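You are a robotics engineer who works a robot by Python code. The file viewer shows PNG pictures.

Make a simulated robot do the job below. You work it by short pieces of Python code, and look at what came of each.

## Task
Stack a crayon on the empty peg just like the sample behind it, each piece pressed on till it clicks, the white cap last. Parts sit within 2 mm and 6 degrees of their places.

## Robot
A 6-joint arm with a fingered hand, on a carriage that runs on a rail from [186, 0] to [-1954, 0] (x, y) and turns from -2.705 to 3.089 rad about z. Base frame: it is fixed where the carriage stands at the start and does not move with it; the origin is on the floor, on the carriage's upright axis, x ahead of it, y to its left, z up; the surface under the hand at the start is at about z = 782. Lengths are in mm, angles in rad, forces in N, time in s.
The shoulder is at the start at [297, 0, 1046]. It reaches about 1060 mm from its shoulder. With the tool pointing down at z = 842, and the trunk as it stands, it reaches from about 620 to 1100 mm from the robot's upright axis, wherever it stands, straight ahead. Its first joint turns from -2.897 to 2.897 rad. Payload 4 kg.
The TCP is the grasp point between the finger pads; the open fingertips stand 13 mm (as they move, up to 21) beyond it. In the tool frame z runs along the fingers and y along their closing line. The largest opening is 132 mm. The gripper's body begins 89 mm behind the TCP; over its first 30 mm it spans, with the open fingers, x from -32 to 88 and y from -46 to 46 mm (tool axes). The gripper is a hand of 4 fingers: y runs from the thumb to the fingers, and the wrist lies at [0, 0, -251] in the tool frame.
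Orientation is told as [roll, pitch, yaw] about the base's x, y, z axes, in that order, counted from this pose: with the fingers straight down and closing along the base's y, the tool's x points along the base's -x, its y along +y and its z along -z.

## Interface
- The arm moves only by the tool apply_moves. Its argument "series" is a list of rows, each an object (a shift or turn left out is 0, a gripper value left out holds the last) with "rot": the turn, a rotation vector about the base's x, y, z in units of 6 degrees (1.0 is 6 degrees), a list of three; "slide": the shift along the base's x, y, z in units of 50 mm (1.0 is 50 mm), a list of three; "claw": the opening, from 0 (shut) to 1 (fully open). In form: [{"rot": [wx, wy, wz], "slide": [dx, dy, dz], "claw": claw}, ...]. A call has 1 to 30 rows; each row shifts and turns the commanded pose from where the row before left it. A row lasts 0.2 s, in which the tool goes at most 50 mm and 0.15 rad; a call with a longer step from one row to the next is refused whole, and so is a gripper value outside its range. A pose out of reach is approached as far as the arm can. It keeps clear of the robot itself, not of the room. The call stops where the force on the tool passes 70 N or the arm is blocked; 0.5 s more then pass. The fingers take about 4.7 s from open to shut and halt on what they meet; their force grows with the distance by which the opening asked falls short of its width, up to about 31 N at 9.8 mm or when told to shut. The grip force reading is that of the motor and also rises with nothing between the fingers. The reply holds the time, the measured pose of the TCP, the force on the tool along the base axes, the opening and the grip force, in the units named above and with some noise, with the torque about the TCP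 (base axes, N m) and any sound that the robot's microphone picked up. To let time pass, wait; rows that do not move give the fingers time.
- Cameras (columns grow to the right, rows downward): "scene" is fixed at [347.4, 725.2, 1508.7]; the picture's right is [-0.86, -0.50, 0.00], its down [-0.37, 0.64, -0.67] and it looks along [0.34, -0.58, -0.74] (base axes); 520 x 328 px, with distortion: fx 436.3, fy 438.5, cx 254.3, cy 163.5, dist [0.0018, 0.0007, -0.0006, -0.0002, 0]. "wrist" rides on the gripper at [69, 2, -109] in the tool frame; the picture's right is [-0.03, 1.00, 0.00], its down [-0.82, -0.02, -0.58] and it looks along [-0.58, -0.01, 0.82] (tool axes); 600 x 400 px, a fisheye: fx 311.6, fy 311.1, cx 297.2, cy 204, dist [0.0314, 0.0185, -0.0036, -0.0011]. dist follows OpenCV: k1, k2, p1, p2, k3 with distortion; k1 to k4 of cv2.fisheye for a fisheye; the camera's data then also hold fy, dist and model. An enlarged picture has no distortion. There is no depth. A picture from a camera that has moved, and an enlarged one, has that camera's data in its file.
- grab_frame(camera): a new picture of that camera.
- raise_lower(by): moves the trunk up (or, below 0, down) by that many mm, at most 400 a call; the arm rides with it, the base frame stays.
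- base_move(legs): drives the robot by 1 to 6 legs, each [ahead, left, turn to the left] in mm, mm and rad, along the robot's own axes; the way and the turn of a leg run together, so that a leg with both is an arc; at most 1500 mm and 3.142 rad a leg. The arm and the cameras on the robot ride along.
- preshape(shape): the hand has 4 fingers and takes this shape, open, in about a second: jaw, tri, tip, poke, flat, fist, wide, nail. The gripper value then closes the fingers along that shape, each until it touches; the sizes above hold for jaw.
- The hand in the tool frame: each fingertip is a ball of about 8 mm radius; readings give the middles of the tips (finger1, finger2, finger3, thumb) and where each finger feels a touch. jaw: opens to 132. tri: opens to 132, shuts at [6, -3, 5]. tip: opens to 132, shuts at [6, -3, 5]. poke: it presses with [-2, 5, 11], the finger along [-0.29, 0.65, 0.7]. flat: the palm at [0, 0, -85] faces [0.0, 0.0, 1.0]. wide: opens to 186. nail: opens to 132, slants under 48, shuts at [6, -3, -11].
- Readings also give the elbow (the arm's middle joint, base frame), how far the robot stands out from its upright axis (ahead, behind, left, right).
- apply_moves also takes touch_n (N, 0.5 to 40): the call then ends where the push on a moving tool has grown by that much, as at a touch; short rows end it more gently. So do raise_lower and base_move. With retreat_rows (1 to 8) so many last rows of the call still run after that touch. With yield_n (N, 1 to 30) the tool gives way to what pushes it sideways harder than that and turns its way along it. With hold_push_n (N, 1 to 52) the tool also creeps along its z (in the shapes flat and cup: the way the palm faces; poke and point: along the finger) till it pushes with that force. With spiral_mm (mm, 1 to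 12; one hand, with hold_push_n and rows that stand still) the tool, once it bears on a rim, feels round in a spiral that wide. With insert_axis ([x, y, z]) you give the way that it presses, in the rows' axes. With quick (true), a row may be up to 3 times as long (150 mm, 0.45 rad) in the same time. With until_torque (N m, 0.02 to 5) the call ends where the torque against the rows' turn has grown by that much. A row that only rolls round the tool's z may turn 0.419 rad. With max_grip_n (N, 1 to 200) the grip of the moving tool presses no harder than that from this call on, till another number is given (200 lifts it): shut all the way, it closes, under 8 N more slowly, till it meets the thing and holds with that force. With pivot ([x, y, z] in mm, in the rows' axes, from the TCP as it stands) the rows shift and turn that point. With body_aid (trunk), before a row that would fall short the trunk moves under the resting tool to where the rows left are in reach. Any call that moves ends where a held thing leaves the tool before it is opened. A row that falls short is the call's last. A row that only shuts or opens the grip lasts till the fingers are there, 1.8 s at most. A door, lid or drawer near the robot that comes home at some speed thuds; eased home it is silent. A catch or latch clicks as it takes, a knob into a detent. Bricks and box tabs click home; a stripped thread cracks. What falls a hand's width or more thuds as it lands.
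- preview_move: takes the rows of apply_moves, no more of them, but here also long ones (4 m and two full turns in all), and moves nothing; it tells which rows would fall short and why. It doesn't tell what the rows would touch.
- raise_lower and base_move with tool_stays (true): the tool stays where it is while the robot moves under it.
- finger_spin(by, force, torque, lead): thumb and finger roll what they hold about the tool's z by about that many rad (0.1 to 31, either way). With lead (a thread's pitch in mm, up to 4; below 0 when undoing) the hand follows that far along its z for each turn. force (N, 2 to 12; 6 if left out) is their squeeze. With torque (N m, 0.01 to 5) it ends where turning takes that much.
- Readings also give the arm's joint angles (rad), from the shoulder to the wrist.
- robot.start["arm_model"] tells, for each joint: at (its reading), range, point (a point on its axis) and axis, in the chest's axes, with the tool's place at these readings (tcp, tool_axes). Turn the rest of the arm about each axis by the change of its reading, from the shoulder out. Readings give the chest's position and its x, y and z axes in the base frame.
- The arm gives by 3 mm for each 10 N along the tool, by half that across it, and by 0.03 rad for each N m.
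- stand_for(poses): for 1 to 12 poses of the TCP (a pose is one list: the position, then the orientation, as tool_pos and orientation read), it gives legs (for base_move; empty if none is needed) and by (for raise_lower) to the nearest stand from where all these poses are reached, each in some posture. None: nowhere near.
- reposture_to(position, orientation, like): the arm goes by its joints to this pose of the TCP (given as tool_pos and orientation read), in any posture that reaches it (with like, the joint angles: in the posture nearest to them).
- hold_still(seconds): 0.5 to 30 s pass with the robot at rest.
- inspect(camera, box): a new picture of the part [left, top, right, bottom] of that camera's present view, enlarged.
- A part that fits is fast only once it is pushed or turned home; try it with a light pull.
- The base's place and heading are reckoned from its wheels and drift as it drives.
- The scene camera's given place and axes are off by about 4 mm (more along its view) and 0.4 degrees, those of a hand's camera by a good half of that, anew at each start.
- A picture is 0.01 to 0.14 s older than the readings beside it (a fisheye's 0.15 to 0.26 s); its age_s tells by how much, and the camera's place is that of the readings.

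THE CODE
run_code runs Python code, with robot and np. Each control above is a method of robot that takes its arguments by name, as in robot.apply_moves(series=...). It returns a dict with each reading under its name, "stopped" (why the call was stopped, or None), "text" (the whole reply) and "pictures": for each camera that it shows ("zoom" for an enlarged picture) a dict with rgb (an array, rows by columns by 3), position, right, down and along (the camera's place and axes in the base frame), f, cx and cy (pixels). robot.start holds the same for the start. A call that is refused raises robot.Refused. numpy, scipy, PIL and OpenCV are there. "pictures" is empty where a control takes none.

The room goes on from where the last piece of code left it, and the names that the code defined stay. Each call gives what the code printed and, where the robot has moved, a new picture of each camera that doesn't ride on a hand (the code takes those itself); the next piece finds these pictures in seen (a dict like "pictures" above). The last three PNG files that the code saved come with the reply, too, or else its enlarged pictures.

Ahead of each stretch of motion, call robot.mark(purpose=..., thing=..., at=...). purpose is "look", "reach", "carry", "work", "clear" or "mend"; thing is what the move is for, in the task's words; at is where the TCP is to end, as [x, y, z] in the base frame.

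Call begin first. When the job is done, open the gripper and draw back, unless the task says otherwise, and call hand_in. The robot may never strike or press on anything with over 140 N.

Request:
begin()

```text
The code runs in /workdir/runs/start0.
t: 0.0
tool_pos: [707.2, 248.2, 1069.3]
orientation: [0.0, -0.001, 0.0]
contact_force: [-0.6, -0.5, -0.3]
ft_torque: [0.02, 0.02, -0.03]
opening: 131.7
grip_force: 0.1
shape: jaw
fingertips: [[17.5, 73.8, 5.3], [-18.6, 74.1, 4.7], [-17.7, -73.4, 4.8], [17.8, -73.6, 5.3]]
joint angles: [-0.545, 0.201, 0.0, 1.833, 0.0, 1.108, -1.026]
elbow: [406.2, 65.5, 1452.7]
trunk travel left (down, up): [-361.0, 267.0]
robot x, y, heading: [-1.8, 0.6, -0.001]
stands out: [766.0, 2184.0, 331.0, 238.0]
chest position: [296.5, 1.5, 1046.1]
chest axes: [[1.0, 0.0, 0.0], [0.0, 1.0, 0.0], [0.0, 0.0, 1.0]]
at 0 s; pictures: scene
```

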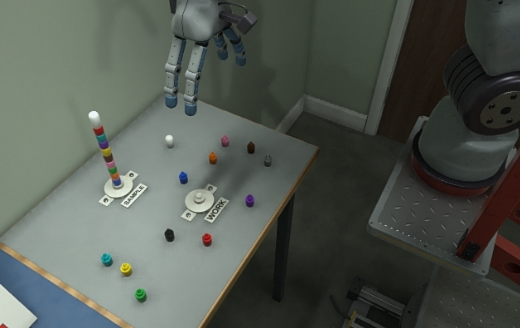

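```python
from PIL import Image
print(robot.start.keys())
print(robot.start['arm_model'])
def save(p,name):
    Image.fromarray(np.asarray(p['rgb']).astype(np.uint8)).save(name)
r=robot.inspect(camera='scene',box=[60,100,160,215]); z1=r['pictures']['zoom']; print({k:(v if k!='rgb' else v.shape) for k,v in z1.items()}); save(z1,'z1.png')
r=robot.inspect(camera='scene',box=[150,120,290,230]); z2=r['pictures']['zoom']; save(z2,'z2.png')
r=robot.grab_frame(camera='wrist'); w0=r['pictures']['wrist']; print({k:(v if k!='rgb' else v.shape) for k,v in w0.items()}); save(w0,'w0.png')
```

```text
dict_keys(['stopped', 'text', 't', 'tool_pos', 'orientation', 'contact_force', 'ft_torque', 'opening', 'grip_force', 'shape', 'fingertips', 'joint angles', 'elbow', 'trunk travel left (down, up)', 'robot x, y, heading', 'stands out', 'chest position', 'chest axes', 'pictures', 'arm_model'])
{'at': [-0.54524, 0.20141, 0.0, 1.83207, -0.00017, 1.10794, -1.02556], 'range': [[-2.86234, 2.86234], [-1.46608, 2.05949], [0.0, 0.0], [0.03491, 2.56563], [-2.86234, 2.86234], [-2.00713, 2.00713], [-3.00197, 3.00197]], 'point': [[0.0, 0.0, -162.5], [0.0, 0.0, 0.0], [21.8, 13.2, 124.6], [106.1, 64.3, 407.4], [213.4, 129.4, 389.5], [409.0, 248.1, 275.4], [409.1, 248.1, 205.4]], 'axis': [[0.0, 0.0, -1.0], [-0.5186, 0.855, 0.0], [0.0, 0.0, 0.0], [-0.5186, 0.855, 0.0], [0.7651, 0.464, -0.4464], [-0.5186, 0.855, -0.0001], [0.0001, 0.0, -1.0]], 'slides': [False, False, False, False, False, False, False], 'tcp': [409.1, 248.1, 24.0], 'tool_axes': [[-1.0, 0.0, -0.0001], [0.0, 1.0, 0.0], [0.0001, 0.0, -1.0]]}
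{'position': array([ 347.4,  725.2, 1508.7]), 'right': array([-0.865 , -0.5018,  0.    ]), 'down': array([-0.3711,  0.6397, -0.6731]), 'along': array([ 0.3378, -0.5822, -0.7395]), 'f': 1248.2, 'cx': 672.5, 'cy': 180.7, 'age_s': 0.042, 'rgb': (327, 520, 3)}
{'position': array([ 637. ,  249.5, 1178.5]), 'right': array([ 2.730e-02,  9.996e-01, -8.000e-04]), 'down': array([ 0.8158, -0.0218,  0.578 ]), 'along': array([ 0.5777, -0.0165, -0.8161]), 'f': 311.6, 'cx': 297.2, 'cy': 204.0, 'fy': 311.1, 'dist': array([ 0.0314,  0.0185, -0.0036, -0.0011]), 'model': 'fisheye', 'age_s': 0.207, 'rgb': (400, 600, 3)}
at 0 s; pictures: z1.png, z2.png, w0.png
```

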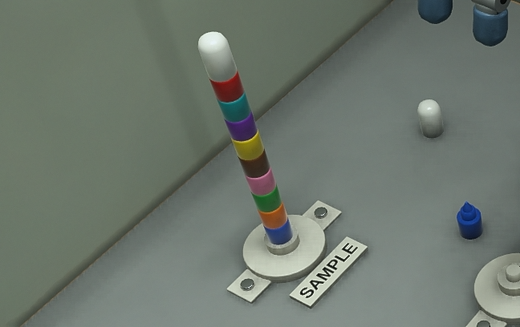

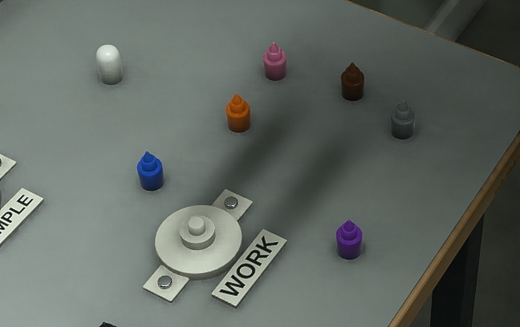

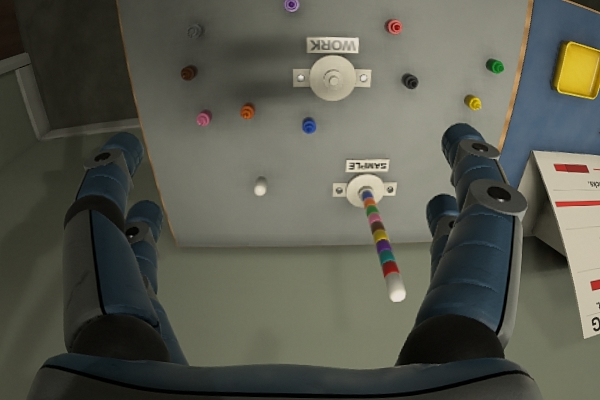

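```python
def zoom(cam,box,name=None):
    r=robot.inspect(camera=cam,box=[int(b) for b in box]); z=r['pictures']['zoom']
    if name: save(z,name)
    return z
za=zoom('scene',[80,105,130,155],'za.png')
zb=zoom('scene',[90,150,145,205],'zb.png')
zc=zoom('wrist',[480,130,600,350],'zc.png')
for z in (za,zb,zc): print({k:(v if k!='rgb' else v.shape) for k,v in z.items()})
```

```text
{'position': array([ 347.4,  725.2, 1508.7]), 'right': array([-0.865 , -0.5018,  0.    ]), 'down': array([-0.3711,  0.6397, -0.6731]), 'along': array([ 0.3378, -0.5822, -0.7395]), 'f': 2874.9, 'cx': 1243.2, 'cy': 383.0, 'age_s': 0.042, 'rgb': (327, 520, 3)}
{'position': array([ 347.4,  725.2, 1508.7]), 'right': array([-0.865 , -0.5018,  0.    ]), 'down': array([-0.3711,  0.6397, -0.6731]), 'along': array([ 0.3378, -0.5822, -0.7395]), 'f': 2609.6, 'cx': 1077.9, 'cy': 80.1, 'age_s': 0.042, 'rgb': (327, 520, 3)}
{'position': array([ 637. ,  249.5, 1178.5]), 'right': array([ 2.730e-02,  9.996e-01, -8.000e-04]), 'down': array([ 0.8158, -0.0218,  0.578 ]), 'along': array([ 0.5777, -0.0165, -0.8161]), 'f': 564.2, 'cx': -308.0, 'cy': 191.9, 'age_s': 0.207, 'rgb': (600, 600, 3)}
at 0 s; pictures: za.png, zb.png, zc.png
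```

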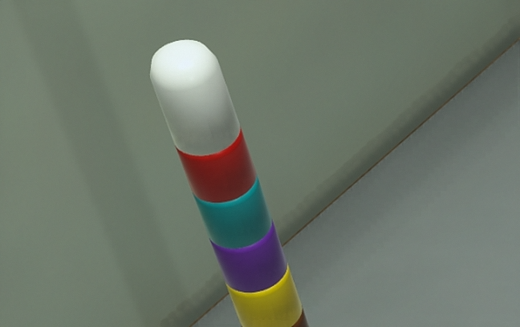

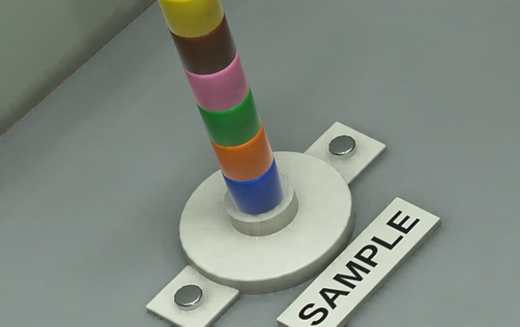

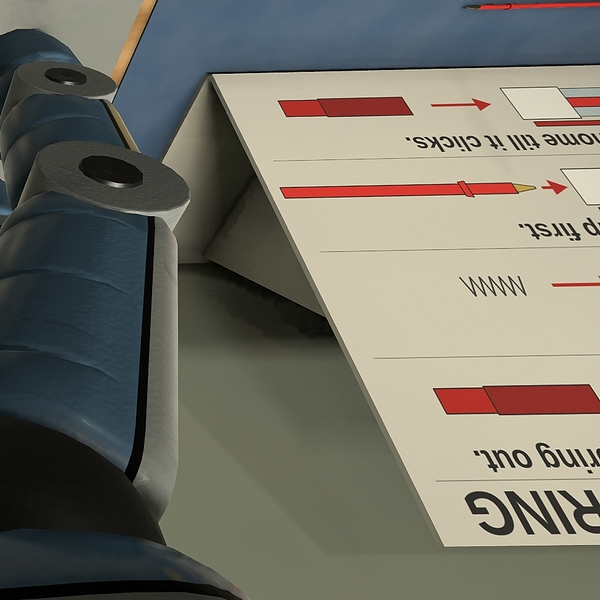

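```python
s0=robot.start['pictures']['scene']
print({k:(v if k!='rgb' else v.shape) for k,v in s0.items()})
spx=dict(blue=(183.5,178),orange=(213,158),green=(141,295),pink=(225,141),brown=(251,148),yellow=(126,269),purple=(250,201),teal=(106,260),red=(207,240),white=(169,141),grey=(268,161),black=(169,235),peg=(199,197),sample=(117,184))
wpx=dict(blue=(309,126),orange=(247,112),green=(495,66),pink=(204,118),brown=(188,73),yellow=(473,102),purple=(291,6),red=(394,27),white=(261,186),grey=(194,31),black=(409,81),peg=(333,79),sample=(366,192))
ZS={};ZW={}
for k,(u,v) in spx.items():
    ZS[k]=zoom('scene',[u-20,max(0,v-13),u+20,v+13])
for k,(u,v) in wpx.items():
    ZW[k]=zoom('wrist',[u-22,max(0,v-22),u+22,v+22])
print({k:(v if k!='rgb' else v.shape) for k,v in ZS['blue'].items()})
print({k:(v if k!='rgb' else v.shape) for k,v in ZW['blue'].items()})
def mosaic(ims,n,name,sc=1):
    h=max(i.shape[0] for i in ims); w=max(i.shape[1] for i in ims)
    m=np.zeros((h*((len(ims)+n-1)//n),w*n,3),np.uint8)
    for j,i in enumerate(ims):
        m[(j//n)*h:(j//n)*h+i.shape[0],(j%n)*w:(j%n)*w+i.shape[1]]=i
    im=Image.fromarray(m)
    if sc!=1: im=im.resize((int(im.width*sc),int(im.height*sc)),Image.LANCZOS)
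    im.save(name)
mosaic([ZS[k]['rgb'] for k in ['blue','peg','white','orange']],2,'m1.png')
mosaic([ZW[k]['rgb'] for k in ['blue','peg','white','orange']],2,'m2.png')
```

```text
{'position': array([ 347.4,  725.2, 1508.7]), 'right': array([-0.865 , -0.5018,  0.    ]), 'down': array([-0.3711,  0.6397, -0.6731]), 'along': array([ 0.3378, -0.5822, -0.7395]), 'f': 436.3, 'cx': 254.3, 'cy': 163.5, 'fy': 438.5, 'dist': array([ 0.0018,  0.0007, -0.0006, -0.0002,  0.    ]), 'model': 'radial', 'age_s': 0.042, 'rgb': (328, 520, 3)}
{'position': array([ 347.4,  725.2, 1508.7]), 'right': array([-0.865 , -0.5018,  0.    ]), 'down': array([-0.3711,  0.6397, -0.6731]), 'along': array([ 0.3378, -0.5822, -0.7395]), 'f': 5511.1, 'cx': 1160.0, 'cy': -19.0, 'age_s': 0.042, 'rgb': (327, 520, 3)}
{'position': array([ 637. ,  249.5, 1178.5]), 'right': array([ 2.730e-02,  9.996e-01, -8.000e-04]), 'down': array([ 0.8158, -0.0218,  0.578 ]), 'along': array([ 0.5777, -0.0165, -0.8161]), 'f': 2238.2, 'cx': 212.3, 'cy': 875.8, 'age_s': 0.207, 'rgb': (600, 600, 3)}
at 0 s; pictures: m1.png, m2.png
```

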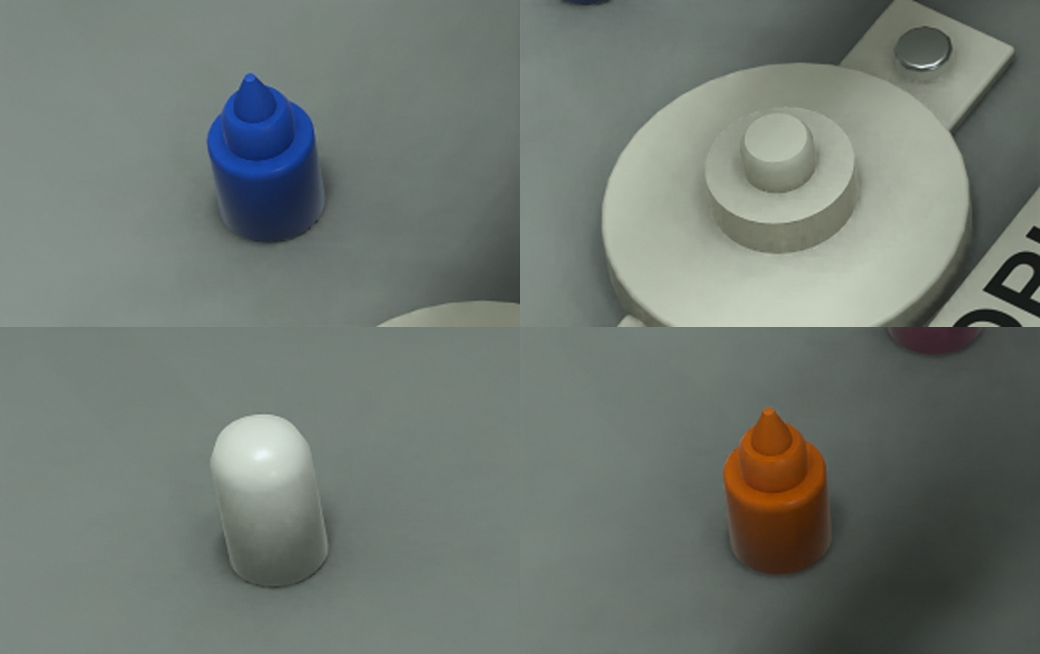

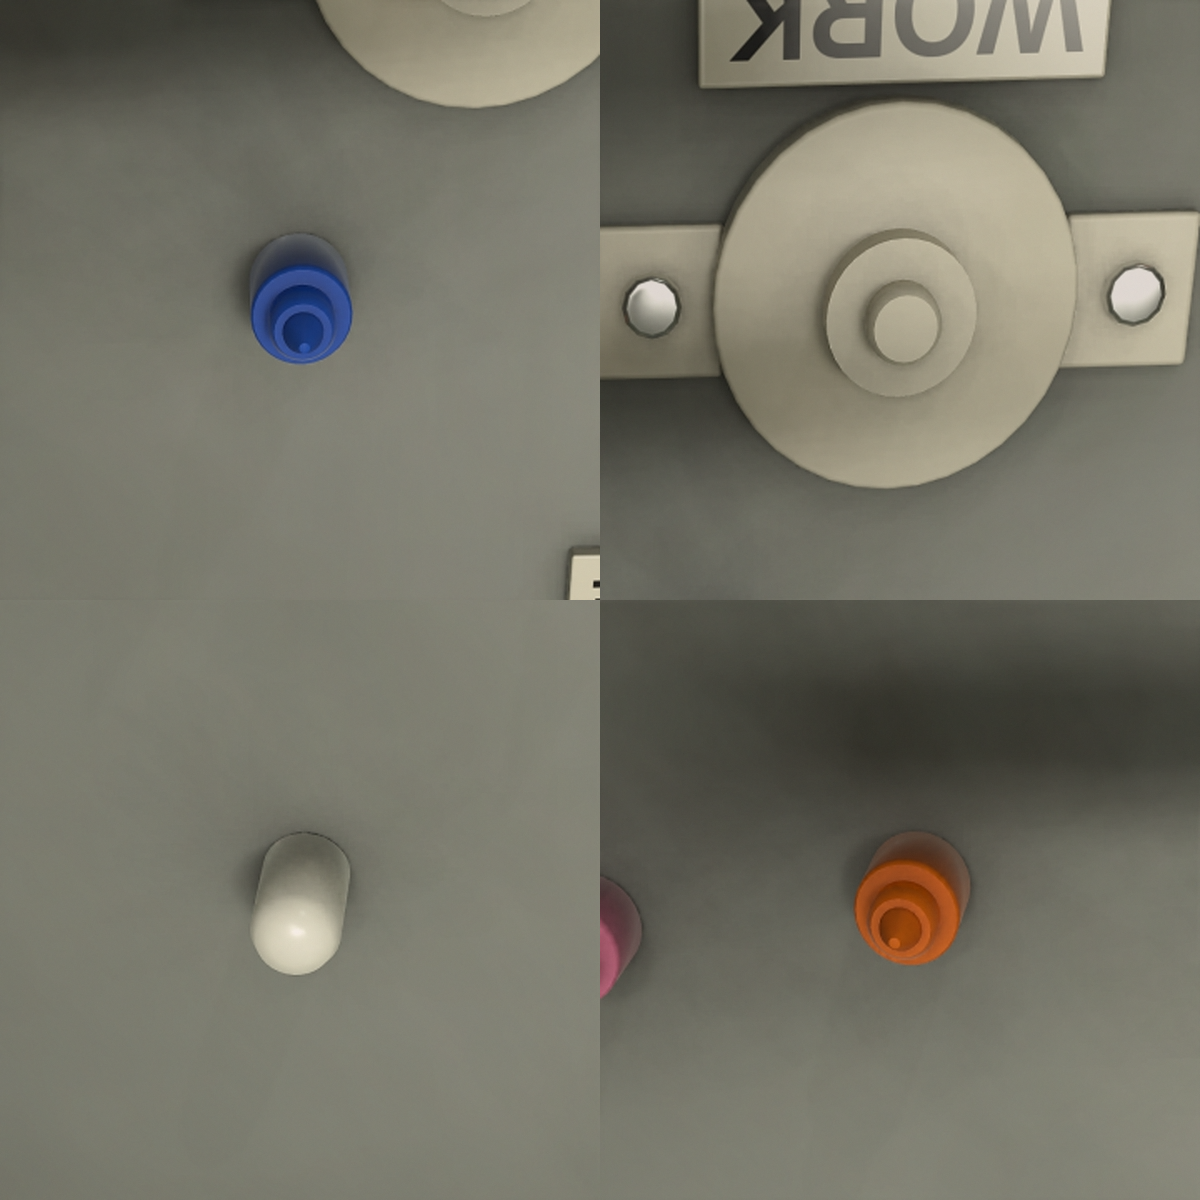

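```python
def ray(z,u,v):
    if z.get('model')=='fisheye':
        import cv2
        K=np.array([[z['f'],0,z['cx']],[0,z['fy'],z['cy']],[0,0,1.]])
        x,y=cv2.fisheye.undistortPoints(np.array([[[u,v]]],float),K,np.array(z['dist'],float))[0,0]
    else:
        x=(u-z['cx'])/z['f']; y=(v-z['cy'])/z.get('fy',z['f'])
    d=np.array(z['along'])+x*np.array(z['right'])+y*np.array(z['down'])
    return np.array(z['position'],float),d/np.linalg.norm(d)
def proj(z,P):
    P=np.asarray(P,float)-z['position']
    R=np.linalg.inv(np.array([z['right'],z['down'],z['along']]).T)
    Q=P@R.T
    x=Q[...,0]/Q[...,2];y=Q[...,1]/Q[...,2]
    if z.get('model')=='fisheye':
        r=np.hypot(x,y);th=np.arctan(r);k=z['dist']
        td=th*(1+k[0]*th**2+k[1]*th**4+k[2]*th**6+k[3]*th**8)
        s=td/np.maximum(r,1e-9);x=x*s;y=y*s
    return np.stack([z['cx']+z['f']*x,z['cy']+z.get('fy',z['f'])*y],-1)
def tri(rs):
    A=np.zeros((3,3));b=np.zeros(3)
    for o,d in rs:
        M=np.eye(3)-np.outer(d,d);A+=M;b+=M@o
    p=np.linalg.solve(A,b)
    return p,[float(np.linalg.norm(np.cross(p-o,d))) for o,d in rs]
def onz(z,u,v,h):
    o,d=ray(z,u,v);return o+d*(h-o[2])/d[2]
np.set_printoptions(precision=2,suppress=True)
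print(tri([ray(ZS['blue'],250,77),ray(ZW['blue'],305,348)]))
print(tri([ray(ZS['peg'],255,137),ray(ZW['peg'],307,328)]))
print(tri([ray(ZS['orange'],249,84),ray(ZW['orange'],295,343)]))
for k in spx: print(k,onz(s0,*spx[k],795), onz(w0,*wpx[k],795) if k in wpx else None)
mosaic([ZS[k]['rgb'] for k in ['green','pink','brown','yellow','purple','teal','red','grey','black']],3,'m1.png')
mosaic([ZW[k]['rgb'] for k in ['green','pink','brown','yellow','purple','sample','red','grey','black']],3,'m2.png',0.75)
```

```text
(array([794.37, 262.25, 796.51]), [2.2977882429857637, 2.2977882429857734])
(array([728.6 , 294.33, 791.31]), [2.708365061834038, 2.708365061834365])
(array([770.93, 179.93, 795.56]), [2.8024457904510247, 2.8024457904509283])
blue [783.9  275.84 795.  ] [784.27 260.51 795.  ]
orange [761.66 195.36 795.  ] [761.89 181.31 795.  ]
green [689.44 528.04 795.  ] [690.49 510.66 795.  ]
pink [767.47 136.67 795.  ] [766.28 122.89 795.  ]
brown [703.86 125.87 795.  ] [704.11 110.92 795.  ]
yellow [745.55 502.94 795.  ] [744.07 486.28 795.  ]
purple [629.09 257.3  795.  ] [632.6  242.25 795.  ]
teal [789.75 507.42 795.  ] None
red [652.92 378.57 795.  ] [655.07 363.03 795.  ]
white [879.87 201.88 795.  ] [874.91 189.94 795.  ]
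grey [650.82 141.56 795.  ] [652.68 125.93 795.  ]
black [722.55 406.03 795.  ] [721.74 388.03 795.  ]
peg [725.57 301.34 795.  ] [721.92 290.68 795.  ]
sample [896.04 360.11 795.  ] [889.28 344.79 795.  ]
at 0 s; pictures: m1.png, m2.png
```

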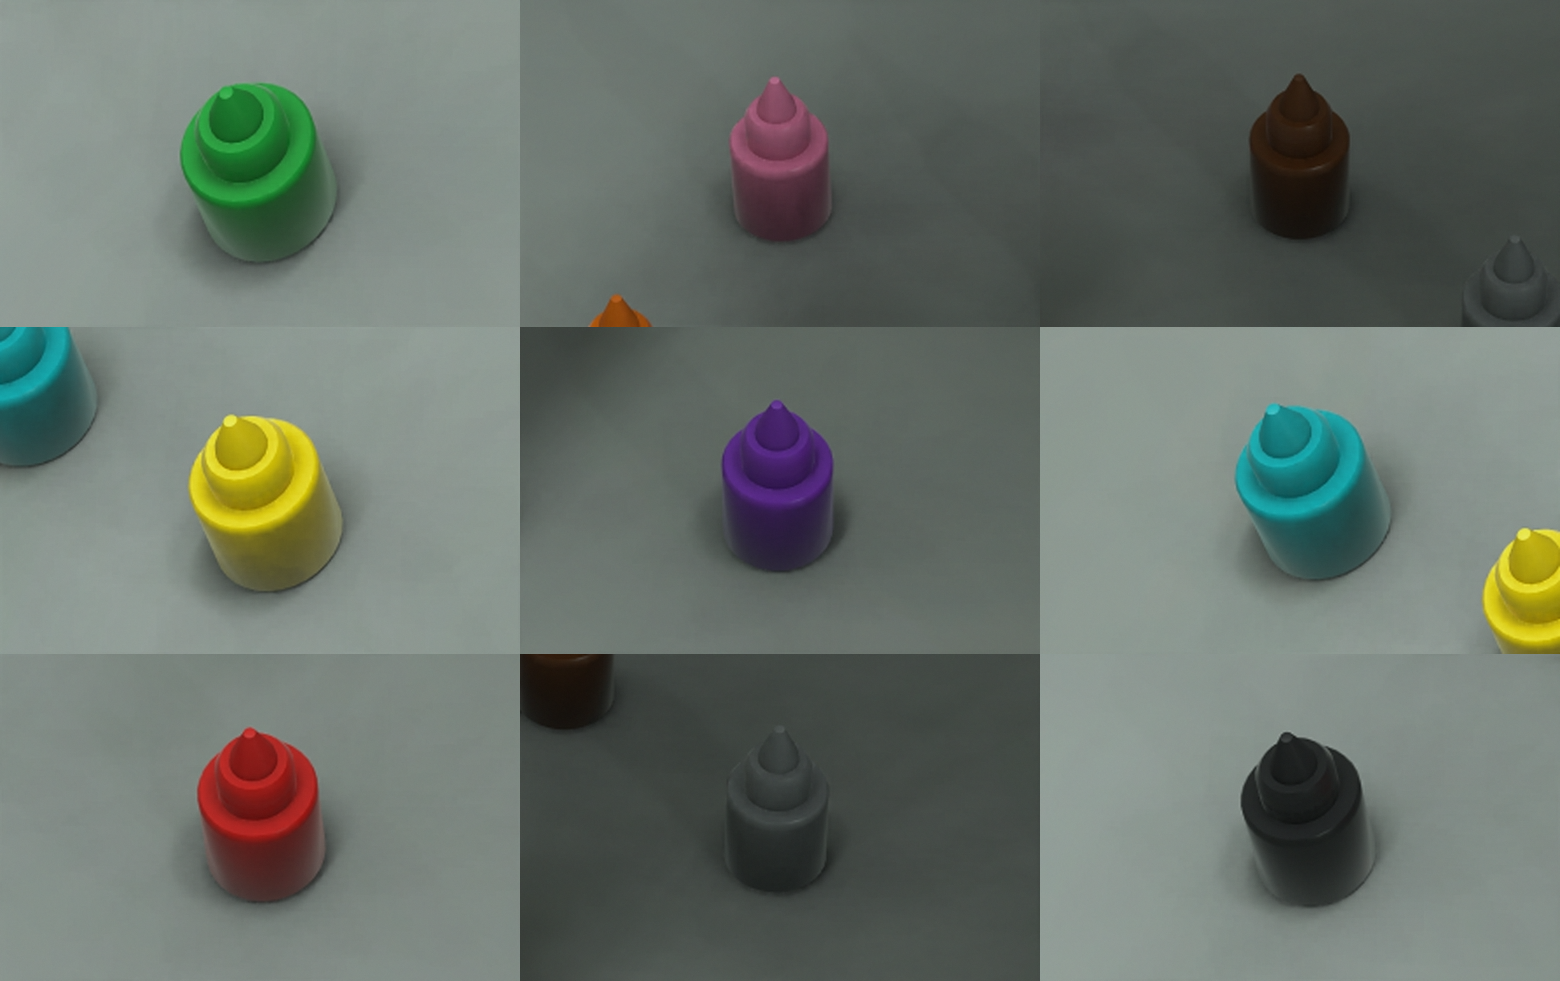

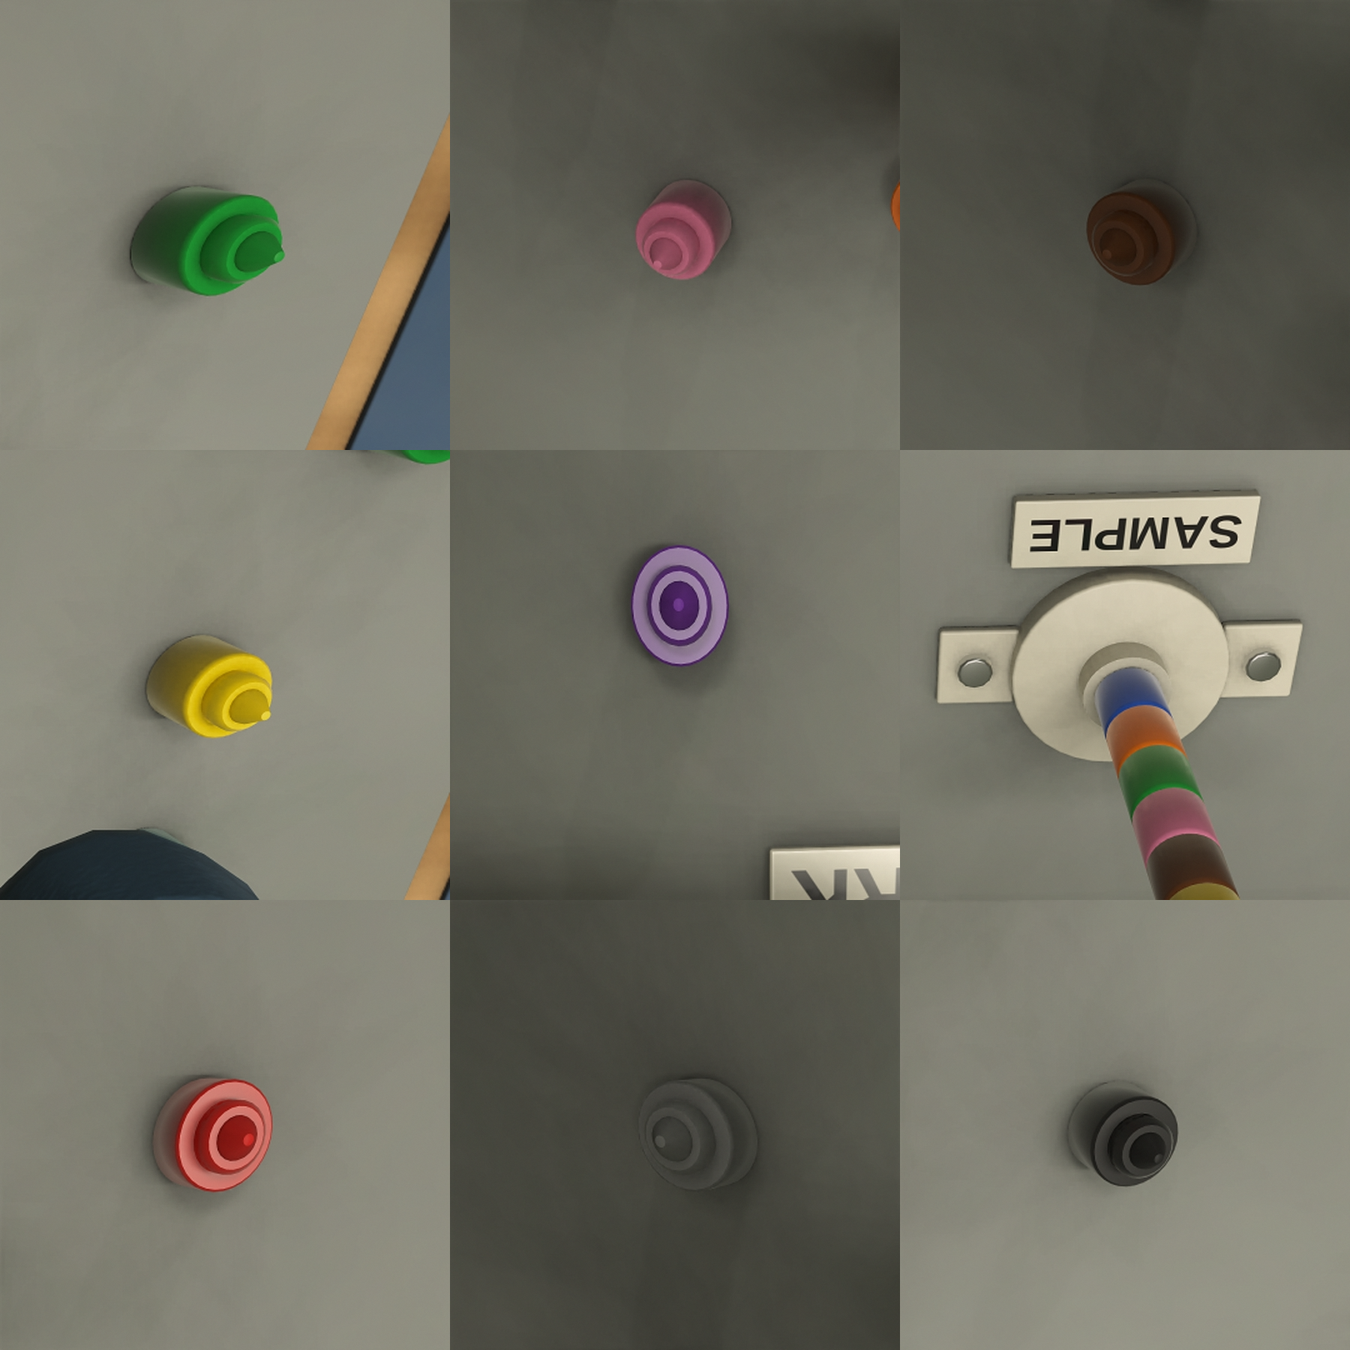

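```python
from scipy.optimize import least_squares
from scipy.spatial.transform import Rotation as Rot
tipS=dict(blue=(250,77),orange=(249,84),green=(226,93),pink=(254.5,80.5),brown=(259,77),yellow=(230.5,93),purple=(256.5,78),teal=(233,82.5),red=(249.5,79),grey=(260,76),black=(246,84),peg=(255,137))
tipW={k:(u/.75,v/.75) for k,(u,v) in dict(green=(279,256.5),pink=(207,264),brown=(207,253),yellow=(266,265.5),purple=(228,154.5),red=(248.5,239.5),grey=(210,241.5),black=(258,258.5)).items()}
tipW.update(blue=(305,348),orange=(295,343),peg=(307,328))
def adj(z,e):
    R=Rot.from_rotvec(e[3:6]).as_matrix(); z=dict(z)
    z['position']=np.array(z['position'])+e[:3]
    for k in('right','down','along'): z[k]=R@np.array(z[k])
    return z
names=list(tipS)
def unpack(p):
    P={k:np.array([p[14+2*i],p[15+2*i],p[13] if k=='peg' else p[12]]) for i,k in enumerate(names)}
    return p[:6],p[6:12],P
def res(p):
    es,ew,P=unpack(p);r=[]
    for k in names:
        r+=list((proj(adj(ZS[k],es),P[k])-tipS[k])/1.0)
        if k in tipW: r+=list((proj(adj(ZW[k],ew),P[k])-tipW[k])/1.0)
    r+=list(es[:3]/4)+list(es[3:]/0.007)+list(ew[:3]/2.2)+list(ew[3:]/0.004)
    return np.array(r)
p0=np.r_[np.zeros(12),800,795,np.concatenate([onz(ZS[k],*tipS[k],800)[:2] for k in names])]
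s=least_squares(res,p0,x_scale='jac');es,ew,P=unpack(s.x)
print(es[:3],np.degrees(es[3:]),ew[:3],np.degrees(ew[3:]),s.cost);print(s.fun)
sd=np.sqrt(np.diag(np.linalg.inv(s.jac.T@s.jac)));print(sd[12:16])
for k in P: print(k,P[k])
import cv2
def circ(c,r,n=72):
    a=np.linspace(0,2*np.pi,n);return np.array(c)+r*np.c_[np.cos(a),np.sin(a),0*a]
def overlay(z,circs,sc=2):
    im=cv2.resize(np.asarray(z['rgb']).astype(np.uint8),None,fx=sc,fy=sc,interpolation=cv2.INTER_CUBIC)
    for c in circs:
        q=(proj(z,c)+.5)*sc-.5
        cv2.polylines(im,[np.round(q*16).astype(np.int32)],False,(255,255,255),1,cv2.LINE_AA,4)
    return im
prof=[(0,1),(-9,4),(-9,5.5),(-17,6),(-17,9),(-35,9)]
ims=[overlay(adj(ZS[k],es),[circ(P[k]+[0,0,h],r) for h,r in prof]) for k in ['yellow','pink']]
mosaic(ims,1,'m1.png')
```

```text
[-1.6  -0.47 -0.73] [-0.25  0.03 -0.26] [0.48 0.14 0.22] [0.11 0.13 0.03] 4.711234919211053
[-0.44  0.23 -0.43 -0.29 -0.5   0.06 -0.31 -0.34  0.13 -0.37  0.42  0.1
  0.51 -0.74  0.67  0.02  0.59  0.8  -0.14  0.66 -0.22  0.62 -0.71 -0.13
 -0.04  0.13 -0.09  0.01  0.   -0.   -0.17  0.36 -0.34 -0.05 -0.59 -0.42
 -0.03 -0.45  0.36 -0.78  0.81  0.12  0.4   0.11  0.16  0.35 -0.4  -0.12
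 -0.18 -0.63  0.08 -0.64  0.22  0.06  0.1   0.49  0.57  0.14]
[3.75 3.8  2.8  2.27]
blue [787.82 262.15 805.66]
orange [764.31 181.75 805.66]
green [692.1  520.21 805.66]
pink [770.02 120.69 805.66]
brown [705.64 109.49 805.66]
yellow [747.64 494.54 805.66]
purple [630.51 243.84 805.66]
teal [792.69 497.16 805.66]
red [654.84 367.05 805.66]
grey [652.61 125.52 805.66]
black [724.44 394.94 805.66]
peg [724.05 293.39 798.51]
at 0 s; pictures: m1.png
```

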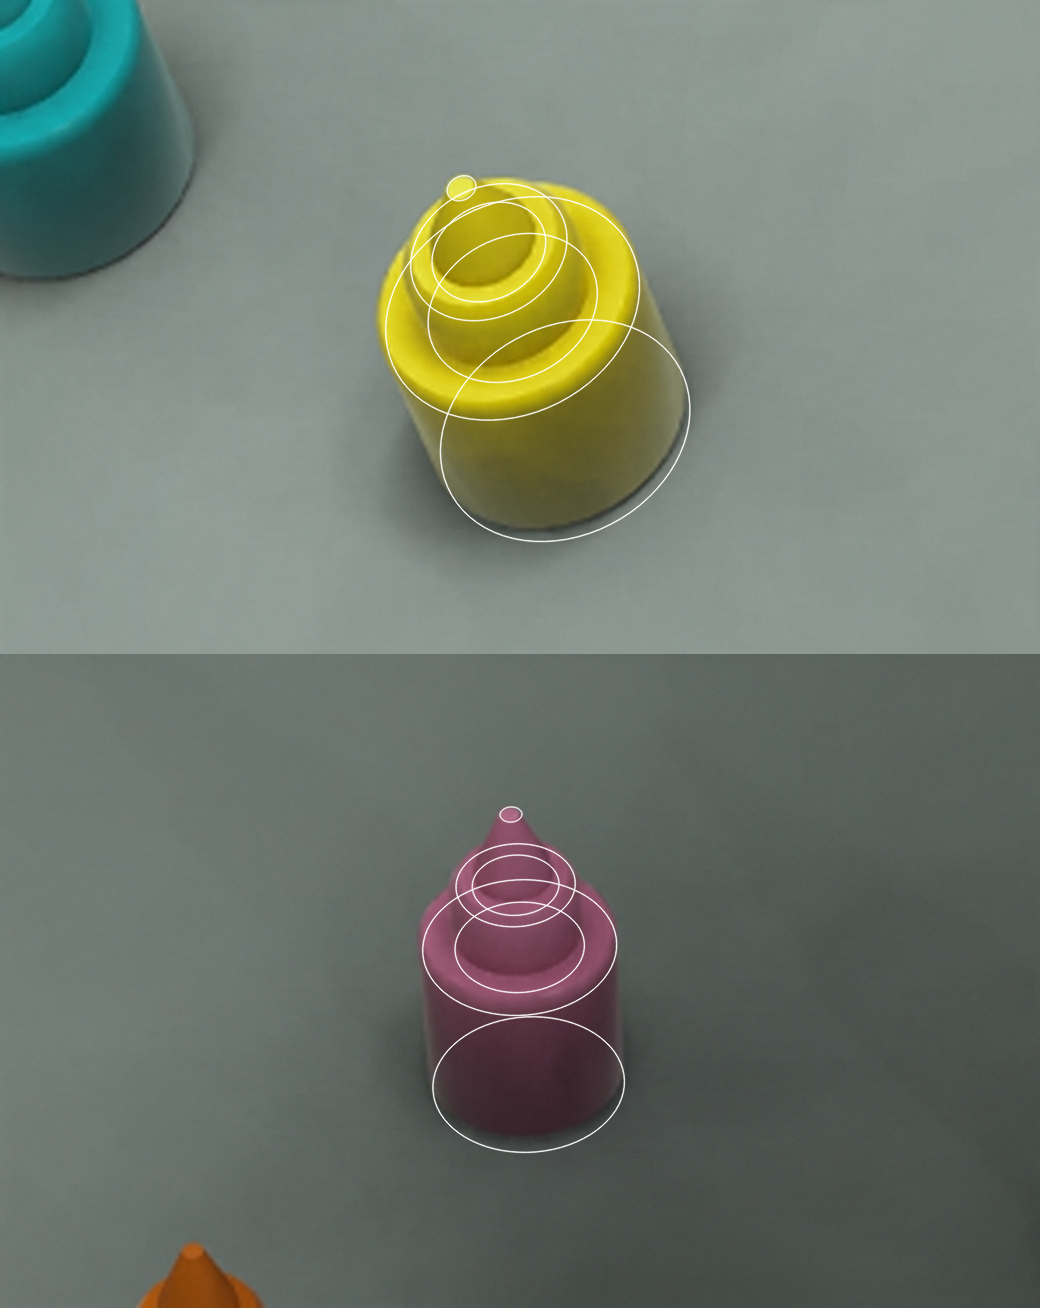

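```python
LOG=[]
def show(r,full=False):
    global last
    last=r;LOG.append({k:v for k,v in r.items() if k!='pictures'})
    if full: print(r['text'])
    else:
        skip=('joint angles','elbow','trunk travel','robot x','stands out','chest')
        print(' | '.join(l for l in r['text'].split('\n') if not l.startswith(skip)))
    return r
robot.mark(purpose='reach',thing='blue piece',at=[793,265,788])
r=show(robot.preshape(shape='tri'),True)
cur=np.array(r['tool_pos']);tgt=np.array([790,264,890.])
n=12
s_=np.linspace(0,1,n+1);s_=3*s_**2-2*s_**3
rows=[dict(slide=list((tgt-cur)*(s_[i+1]-s_[i])/50),claw=0.36) for i in range(n)]
print(robot.preview_move(series=rows)['text'])
r=show(robot.apply_moves(series=rows),True)
print(r['pictures'].keys())
w1=robot.grab_frame(camera='wrist')['pictures']['wrist'];save(w1,'w1.png')
zoom('scene',[120,70,260,200],'z1.png');
```

```text
t: 0.9
tool_pos: [707.2, 248.2, 1069.3]
orientation: [0.0, -0.001, 0.0]
contact_force: [-0.3, -0.2, 0.5]
ft_torque: [0.04, 0.02, -0.01]
opening: 131.7
grip_force: 0.0
shape: tri
fingertips: [[17.5, 73.8, 5.3], [-18.6, 74.1, 4.7], [-17.7, -73.4, 4.8], [17.8, -73.6, 5.3]]
joint angles: [-0.545, 0.201, 0.0, 1.833, 0.0, 1.108, -1.026]
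elbow: [406.2, 65.5, 1452.7]
trunk travel left (down, up): [-361.0, 267.0]
robot x, y, heading: [-1.8, 0.6, -0.001]
stands out: [766.0, 2184.0, 331.0, 238.0]
chest position: [296.5, 1.5, 1046.1]
chest axes: [[1.0, 0.0, 0.0], [0.0, 1.0, 0.0], [0.0, 0.0, 1.0]]
every row is in reach
fingertips at the last pose, as now bent (base frame): [[771.0, 338.0, 886.0], [807.0, 338.0, 886.0], [807.0, 190.0, 886.0], [771.0, 190.0, 886.0]]
t: 3.7
tool_pos: [788.7, 262.7, 890.7]
orientation: [0.0, -0.001, 0.0]
contact_force: [1.0, 0.8, 0.1]
ft_torque: [0.01, 0.0, -0.01]
opening: 46.8
grip_force: 0.0
shape: tri
fingertips: [[18.3, 30.5, 5.4], [-17.6, 30.7, 4.0], [-17.8, -31.1, 5.3], [17.8, -31.9, 5.0]]
joint angles: [-0.49, 0.576, 0.0, 1.782, 0.0, 0.784, -1.08]
elbow: [530.5, 125.2, 1381.6]
joints allow a turn about the tool's z of: [4.014, -1.92]
trunk travel left (down, up): [-361.0, 267.0]
robot x, y, heading: [-1.8, 0.6, -0.001]
stands out: [852.0, 2184.0, 329.0, 238.0]
chest position: [296.5, 1.5, 1046.1]
chest axes: [[1.0, 0.0, 0.0], [0.0, 1.0, 0.0], [0.0, 0.0, 1.0]]
dict_keys([])
at 4 s; pictures: scene, w1.png, z1.png
```

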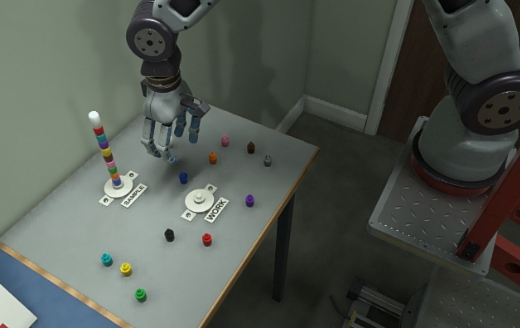

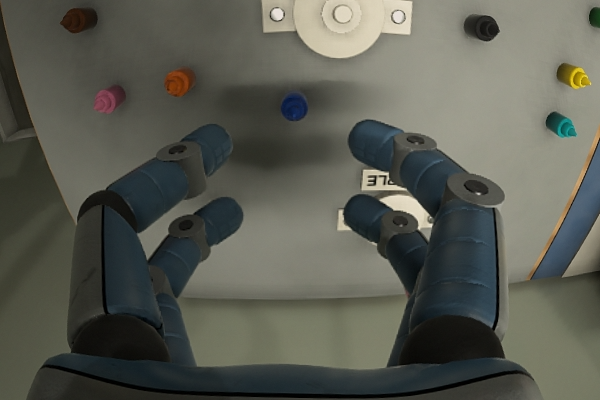

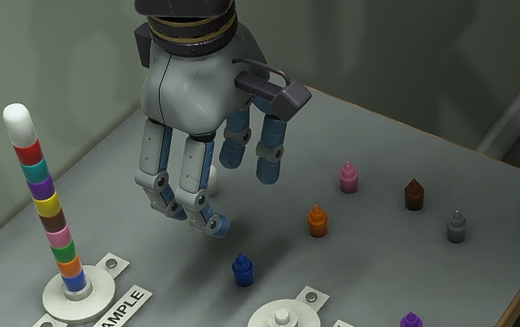

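```python
def zat(w,Pt,half=25,cam='wrist'):
    u,v=proj(w,Pt);W,H=(600,400) if cam=='wrist' else (520,328)
    hv=half if cam=='wrist' else half*0.63
    return zoom(cam,[max(0,round(u-half)),max(0,round(v-hv)),min(W,round(u+half)),min(H,round(v+hv))])
ks=['blue','peg','orange','pink','brown','black','yellow','teal']
Z1={k:zat(w1,P[k]-[0,0,10]) for k in ks}
st1=last
print({k:v for k,v in w1.items() if k!='rgb'})
for k in ks: print(k,proj(adj(Z1[k],ew),P[k]),Z1[k]['position'])
mosaic([Z1[k]['rgb'] for k in ks[:4]],2,'m1.png');mosaic([Z1[k]['rgb'] for k in ks[4:]],2,'m2.png')
```

```text
{'position': array([ 720.8,  264. , 1000.6]), 'right': array([ 0.02,  1.  , -0.  ]), 'down': array([ 0.82, -0.02,  0.58]), 'along': array([ 0.58, -0.01, -0.82]), 'f': 311.6, 'cx': 297.2, 'cy': 204.0, 'fy': 311.1, 'dist': array([ 0.03,  0.02, -0.  , -0.  ]), 'model': 'fisheye', 'age_s': 0.229}
blue [293.83 339.57] [ 720.8  264.  1000.6]
peg [303.31 264.61] [ 720.8  264.  1000.6]
orange [267.7  342.28] [ 720.8  264.  1000.6]
pink [245.31 345.46] [ 720.8  264.  1000.6]
brown [235.53 297.43] [ 720.8  264.  1000.6]
black [339.48 327.69] [ 720.8  264.  1000.6]
yellow [371.75 328.79] [ 720.8  264.  1000.6]
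teal [338.24 340.42] [ 720.8  264.  1000.6]
at 4 s; pictures: m1.png, m2.png
```

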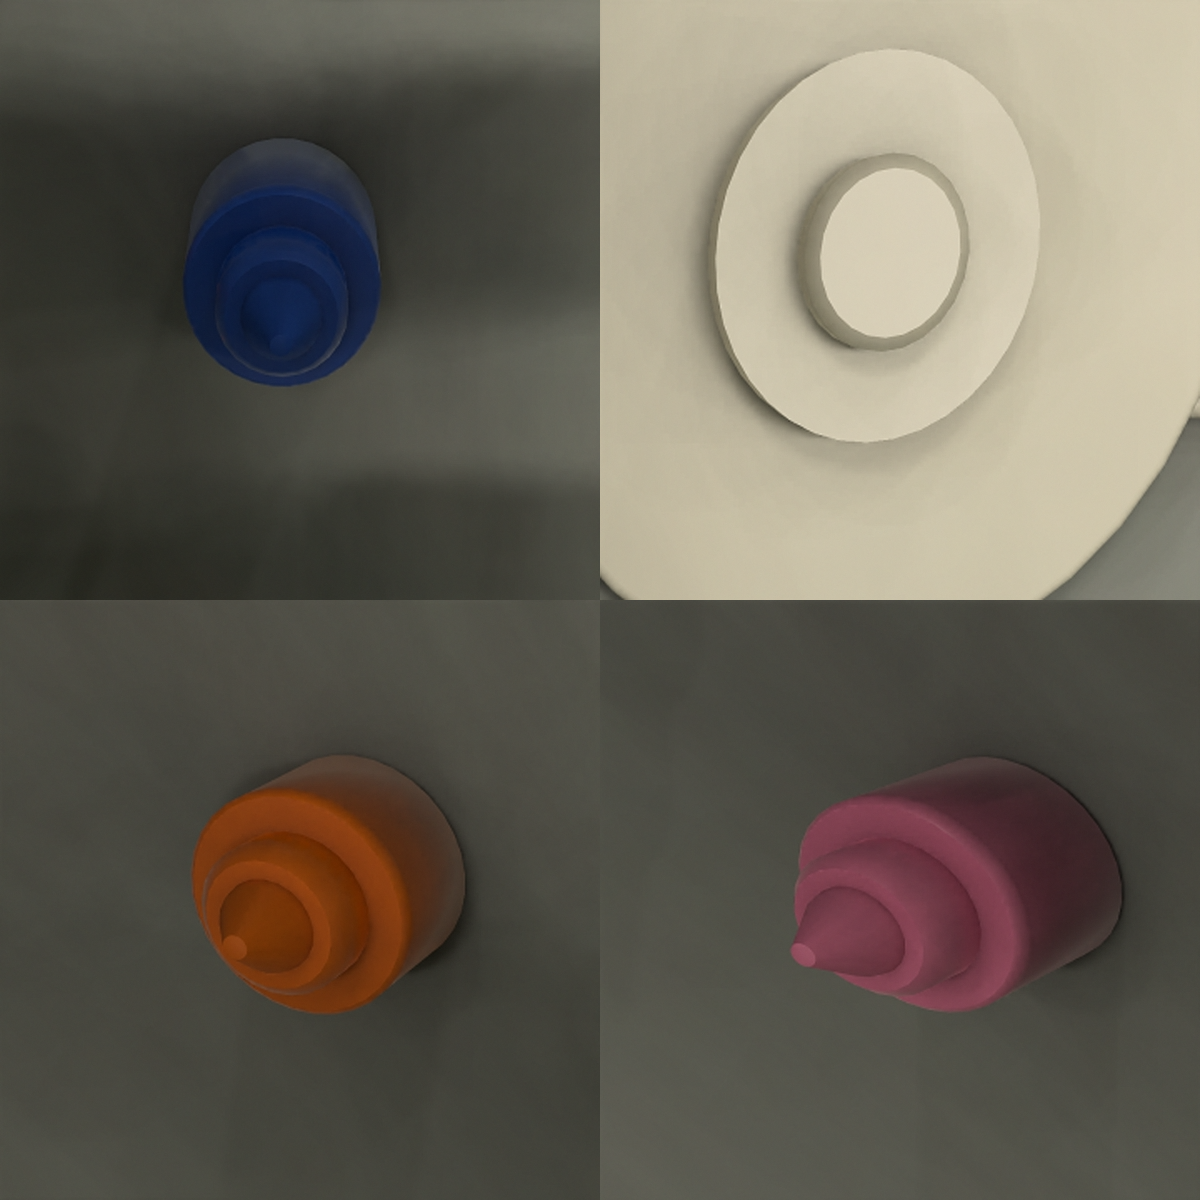

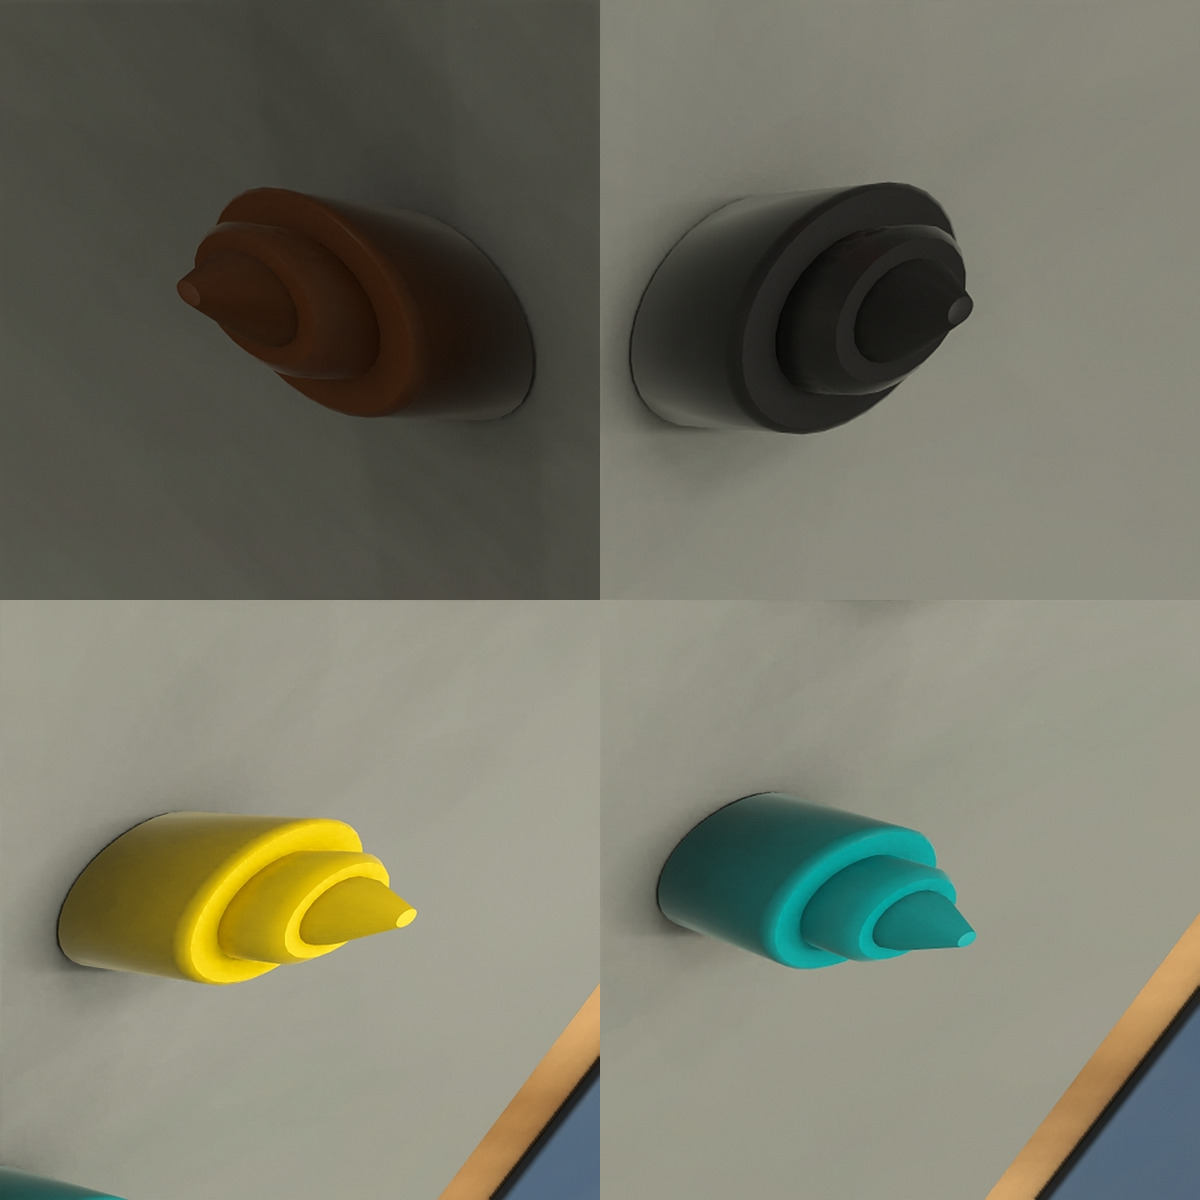

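```python
np.set_printoptions(precision=4,suppress=True,linewidth=150)
for w in (w0,w1): print(w['position'],w['right'],w['down'],w['along'])
np.set_printoptions(precision=2,suppress=True,linewidth=150)
def Rc(z):
    M=np.array([z['right'],z['down'],z['along']]).T;U,_,V=np.linalg.svd(M);return U@V
print('cam rot change (mrad)',Rot.from_matrix(Rc(w1)@Rc(w0).T).as_rotvec()*1000)
am=robot.start['arm_model']
def fk(r):
    q=np.array(r['joint angles'])-am['at'];p=np.array(am['tcp'],float);R=np.array(am['tool_axes'],float).T
    for i in range(6,-1,-1):
        a=np.array(am['axis'][i],float)
        if not a.any():continue
        M=Rot.from_rotvec(a/np.linalg.norm(a)*q[i]).as_matrix();c=np.array(am['point'][i]);p=c+M@(p-c);R=M@R
    return p+r['chest position'],R
print(fk(robot.start)[0],fk(st1)[0])
OBS=[('s',0,k,ZS[k],tipS[k]) for k in tipS]+[('w',0,k,ZW[k],tipW[k]) for k in tipW]
t1=dict(blue=(280,347),peg=(290.5,253),orange=(234,347),pink=(203,354.5),brown=(189,293),black=(357,312),yellow=(406.5,317.5),teal=(366.5,339.5))
OBS+=[('w',1,k,Z1[k],t1[k]) for k in t1]
def BA(sp=0.1,sr=0.0002,verbose=True):
    global es,ew,P,EV
    nv=max(o[1] for o in OBS)+1;n0=14+2*len(names)
    def res(p):
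        es,ew,P=unpack(p);ev=p[n0:].reshape(nv,6);r=[]
        for c,i,k,z,uv in OBS:
            r+=list(proj(adj(z,es if c=='s' else ew+ev[i]),P[k])-uv)
        r+=list(es[:3]/4)+list(es[3:]/0.007)+list(ew[:3]/2.2)+list(ew[3:]/0.004)+list((ev[:,:3]/sp).ravel())+list((ev[:,3:]/sr).ravel())
        return np.array(r)
    s=least_squares(res,np.r_[p0,np.zeros(6*nv)],x_scale='jac');es,ew,P=unpack(s.x);EV=s.x[n0:].reshape(nv,6)
    print('cost',s.cost,'es',es[:3],np.degrees(es[3:]),'ew',ew[:3],np.degrees(ew[3:]));print(EV*[1,1,1,1e3,1e3,1e3])
    if verbose:
        print(s.fun[:2*len(OBS)])
        for k in P: print(k,P[k])
BA(1.5,0.005);BA()
```

```text
[ 637.   249.5 1178.5] [ 0.0273  0.9996 -0.0008] [ 0.8158 -0.0218  0.578 ] [ 0.5777 -0.0165 -0.8161]
[ 720.8  264.  1000.6] [ 0.0237  0.9997 -0.001 ] [ 0.8167 -0.0189  0.5768] [ 0.5766 -0.0144 -0.8169]
cam rot change (mrad) [-0.06  1.43  3.59]
[ 705.31  249.34 1069.97] [789.01 264.18 890.38]
cost 7.145505718655879 es [-0.66 -3.09 -1.32] [-0.26  0.02 -0.24] ew [0.2  0.93 0.4 ] [ 0.05  0.1  -0.03]
[[-0.03 -0.65  1.35  1.33  1.16  1.43]
 [ 0.13  1.08 -1.17 -0.06  1.63 -2.16]]
[-0.86  0.33 -0.21  0.14  0.12 -0.28  0.6  -0.67  0.51  0.88  0.01  1.01 -0.01  0.04 -0.03 -0.39 -0.16  0.34 -0.61 -0.49  0.24 -1.05  0.43  0.15
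  0.33  0.09  0.48 -0.03 -0.05  0.62 -0.39 -0.51 -0.03  0.   -0.31 -0.05 -0.   -0.49  0.59  0.45 -0.15  0.09 -0.51 -0.58 -0.    0.45 -0.31 -0.33
  0.07 -0.02  0.15  0.19  0.1   0.04 -0.1   0.05  0.18 -0.19 -0.35  0.34  0.23 -0.01]
blue [786.4  262.39 809.36]
orange [762.95 182.4  809.36]
green [691.11 518.86 809.36]
pink [768.68 121.71 809.36]
brown [704.71 110.59 809.36]
yellow [746.27 493.38 809.36]
purple [629.98 244.09 809.36]
teal [791.17 495.91 809.36]
red [654.13 366.59 809.36]
grey [651.99 126.47 809.36]
black [723.34 394.3  809.36]
peg [722.97 293.36 802.21]
cost 32.0411759187455 es [ 4.07 -7.37 -7.35] [-0.36 -0.09 -0.42] ew [-1.23  2.23  2.22] [-0.09 -0.09 -0.21]
[[ 0.03 -0.03  0.04 -0.07 -0.05  0.4 ]
 [-0.03  0.04 -0.03  0.07  0.04 -0.41]]
[-1.97  0.89 -0.77  0.03 -0.34 -1.84  0.26 -1.42  0.77  0.45  0.54  0.8   0.26  0.79  0.28  0.75 -0.49  0.39  0.56  0.12  0.6  -1.    0.24  0.15
  1.33 -0.55  0.49  1.1   0.03  2.51  0.04 -2.36 -0.32  0.37 -0.53 -0.27  0.17  0.33 -0.11 -0.73 -0.22 -0.15 -0.7   0.04 -0.72  0.35 -0.8  -0.56
  0.35 -0.03  0.12 -0.29  0.21 -0.77  0.06 -0.98  0.65  0.59 -0.23  1.94 -0.3   0.25]
blue [784.99 262.12 814.79]
orange [761.68 183.08 814.79]
green [691.62 515.15 814.79]
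pink [767.28 122.96 814.79]
brown [703.95 112.3  814.79]
yellow [745.73 489.91 814.79]
purple [630.39 244.68 814.79]
teal [789.9  492.42 814.79]
red [654.65 365.34 814.79]
grey [651.7  128.38 814.79]
black [722.89 392.34 814.79]
peg [722.37 292.82 807.8 ]
at 4 s; pictures: none, as the robot has not moved
```

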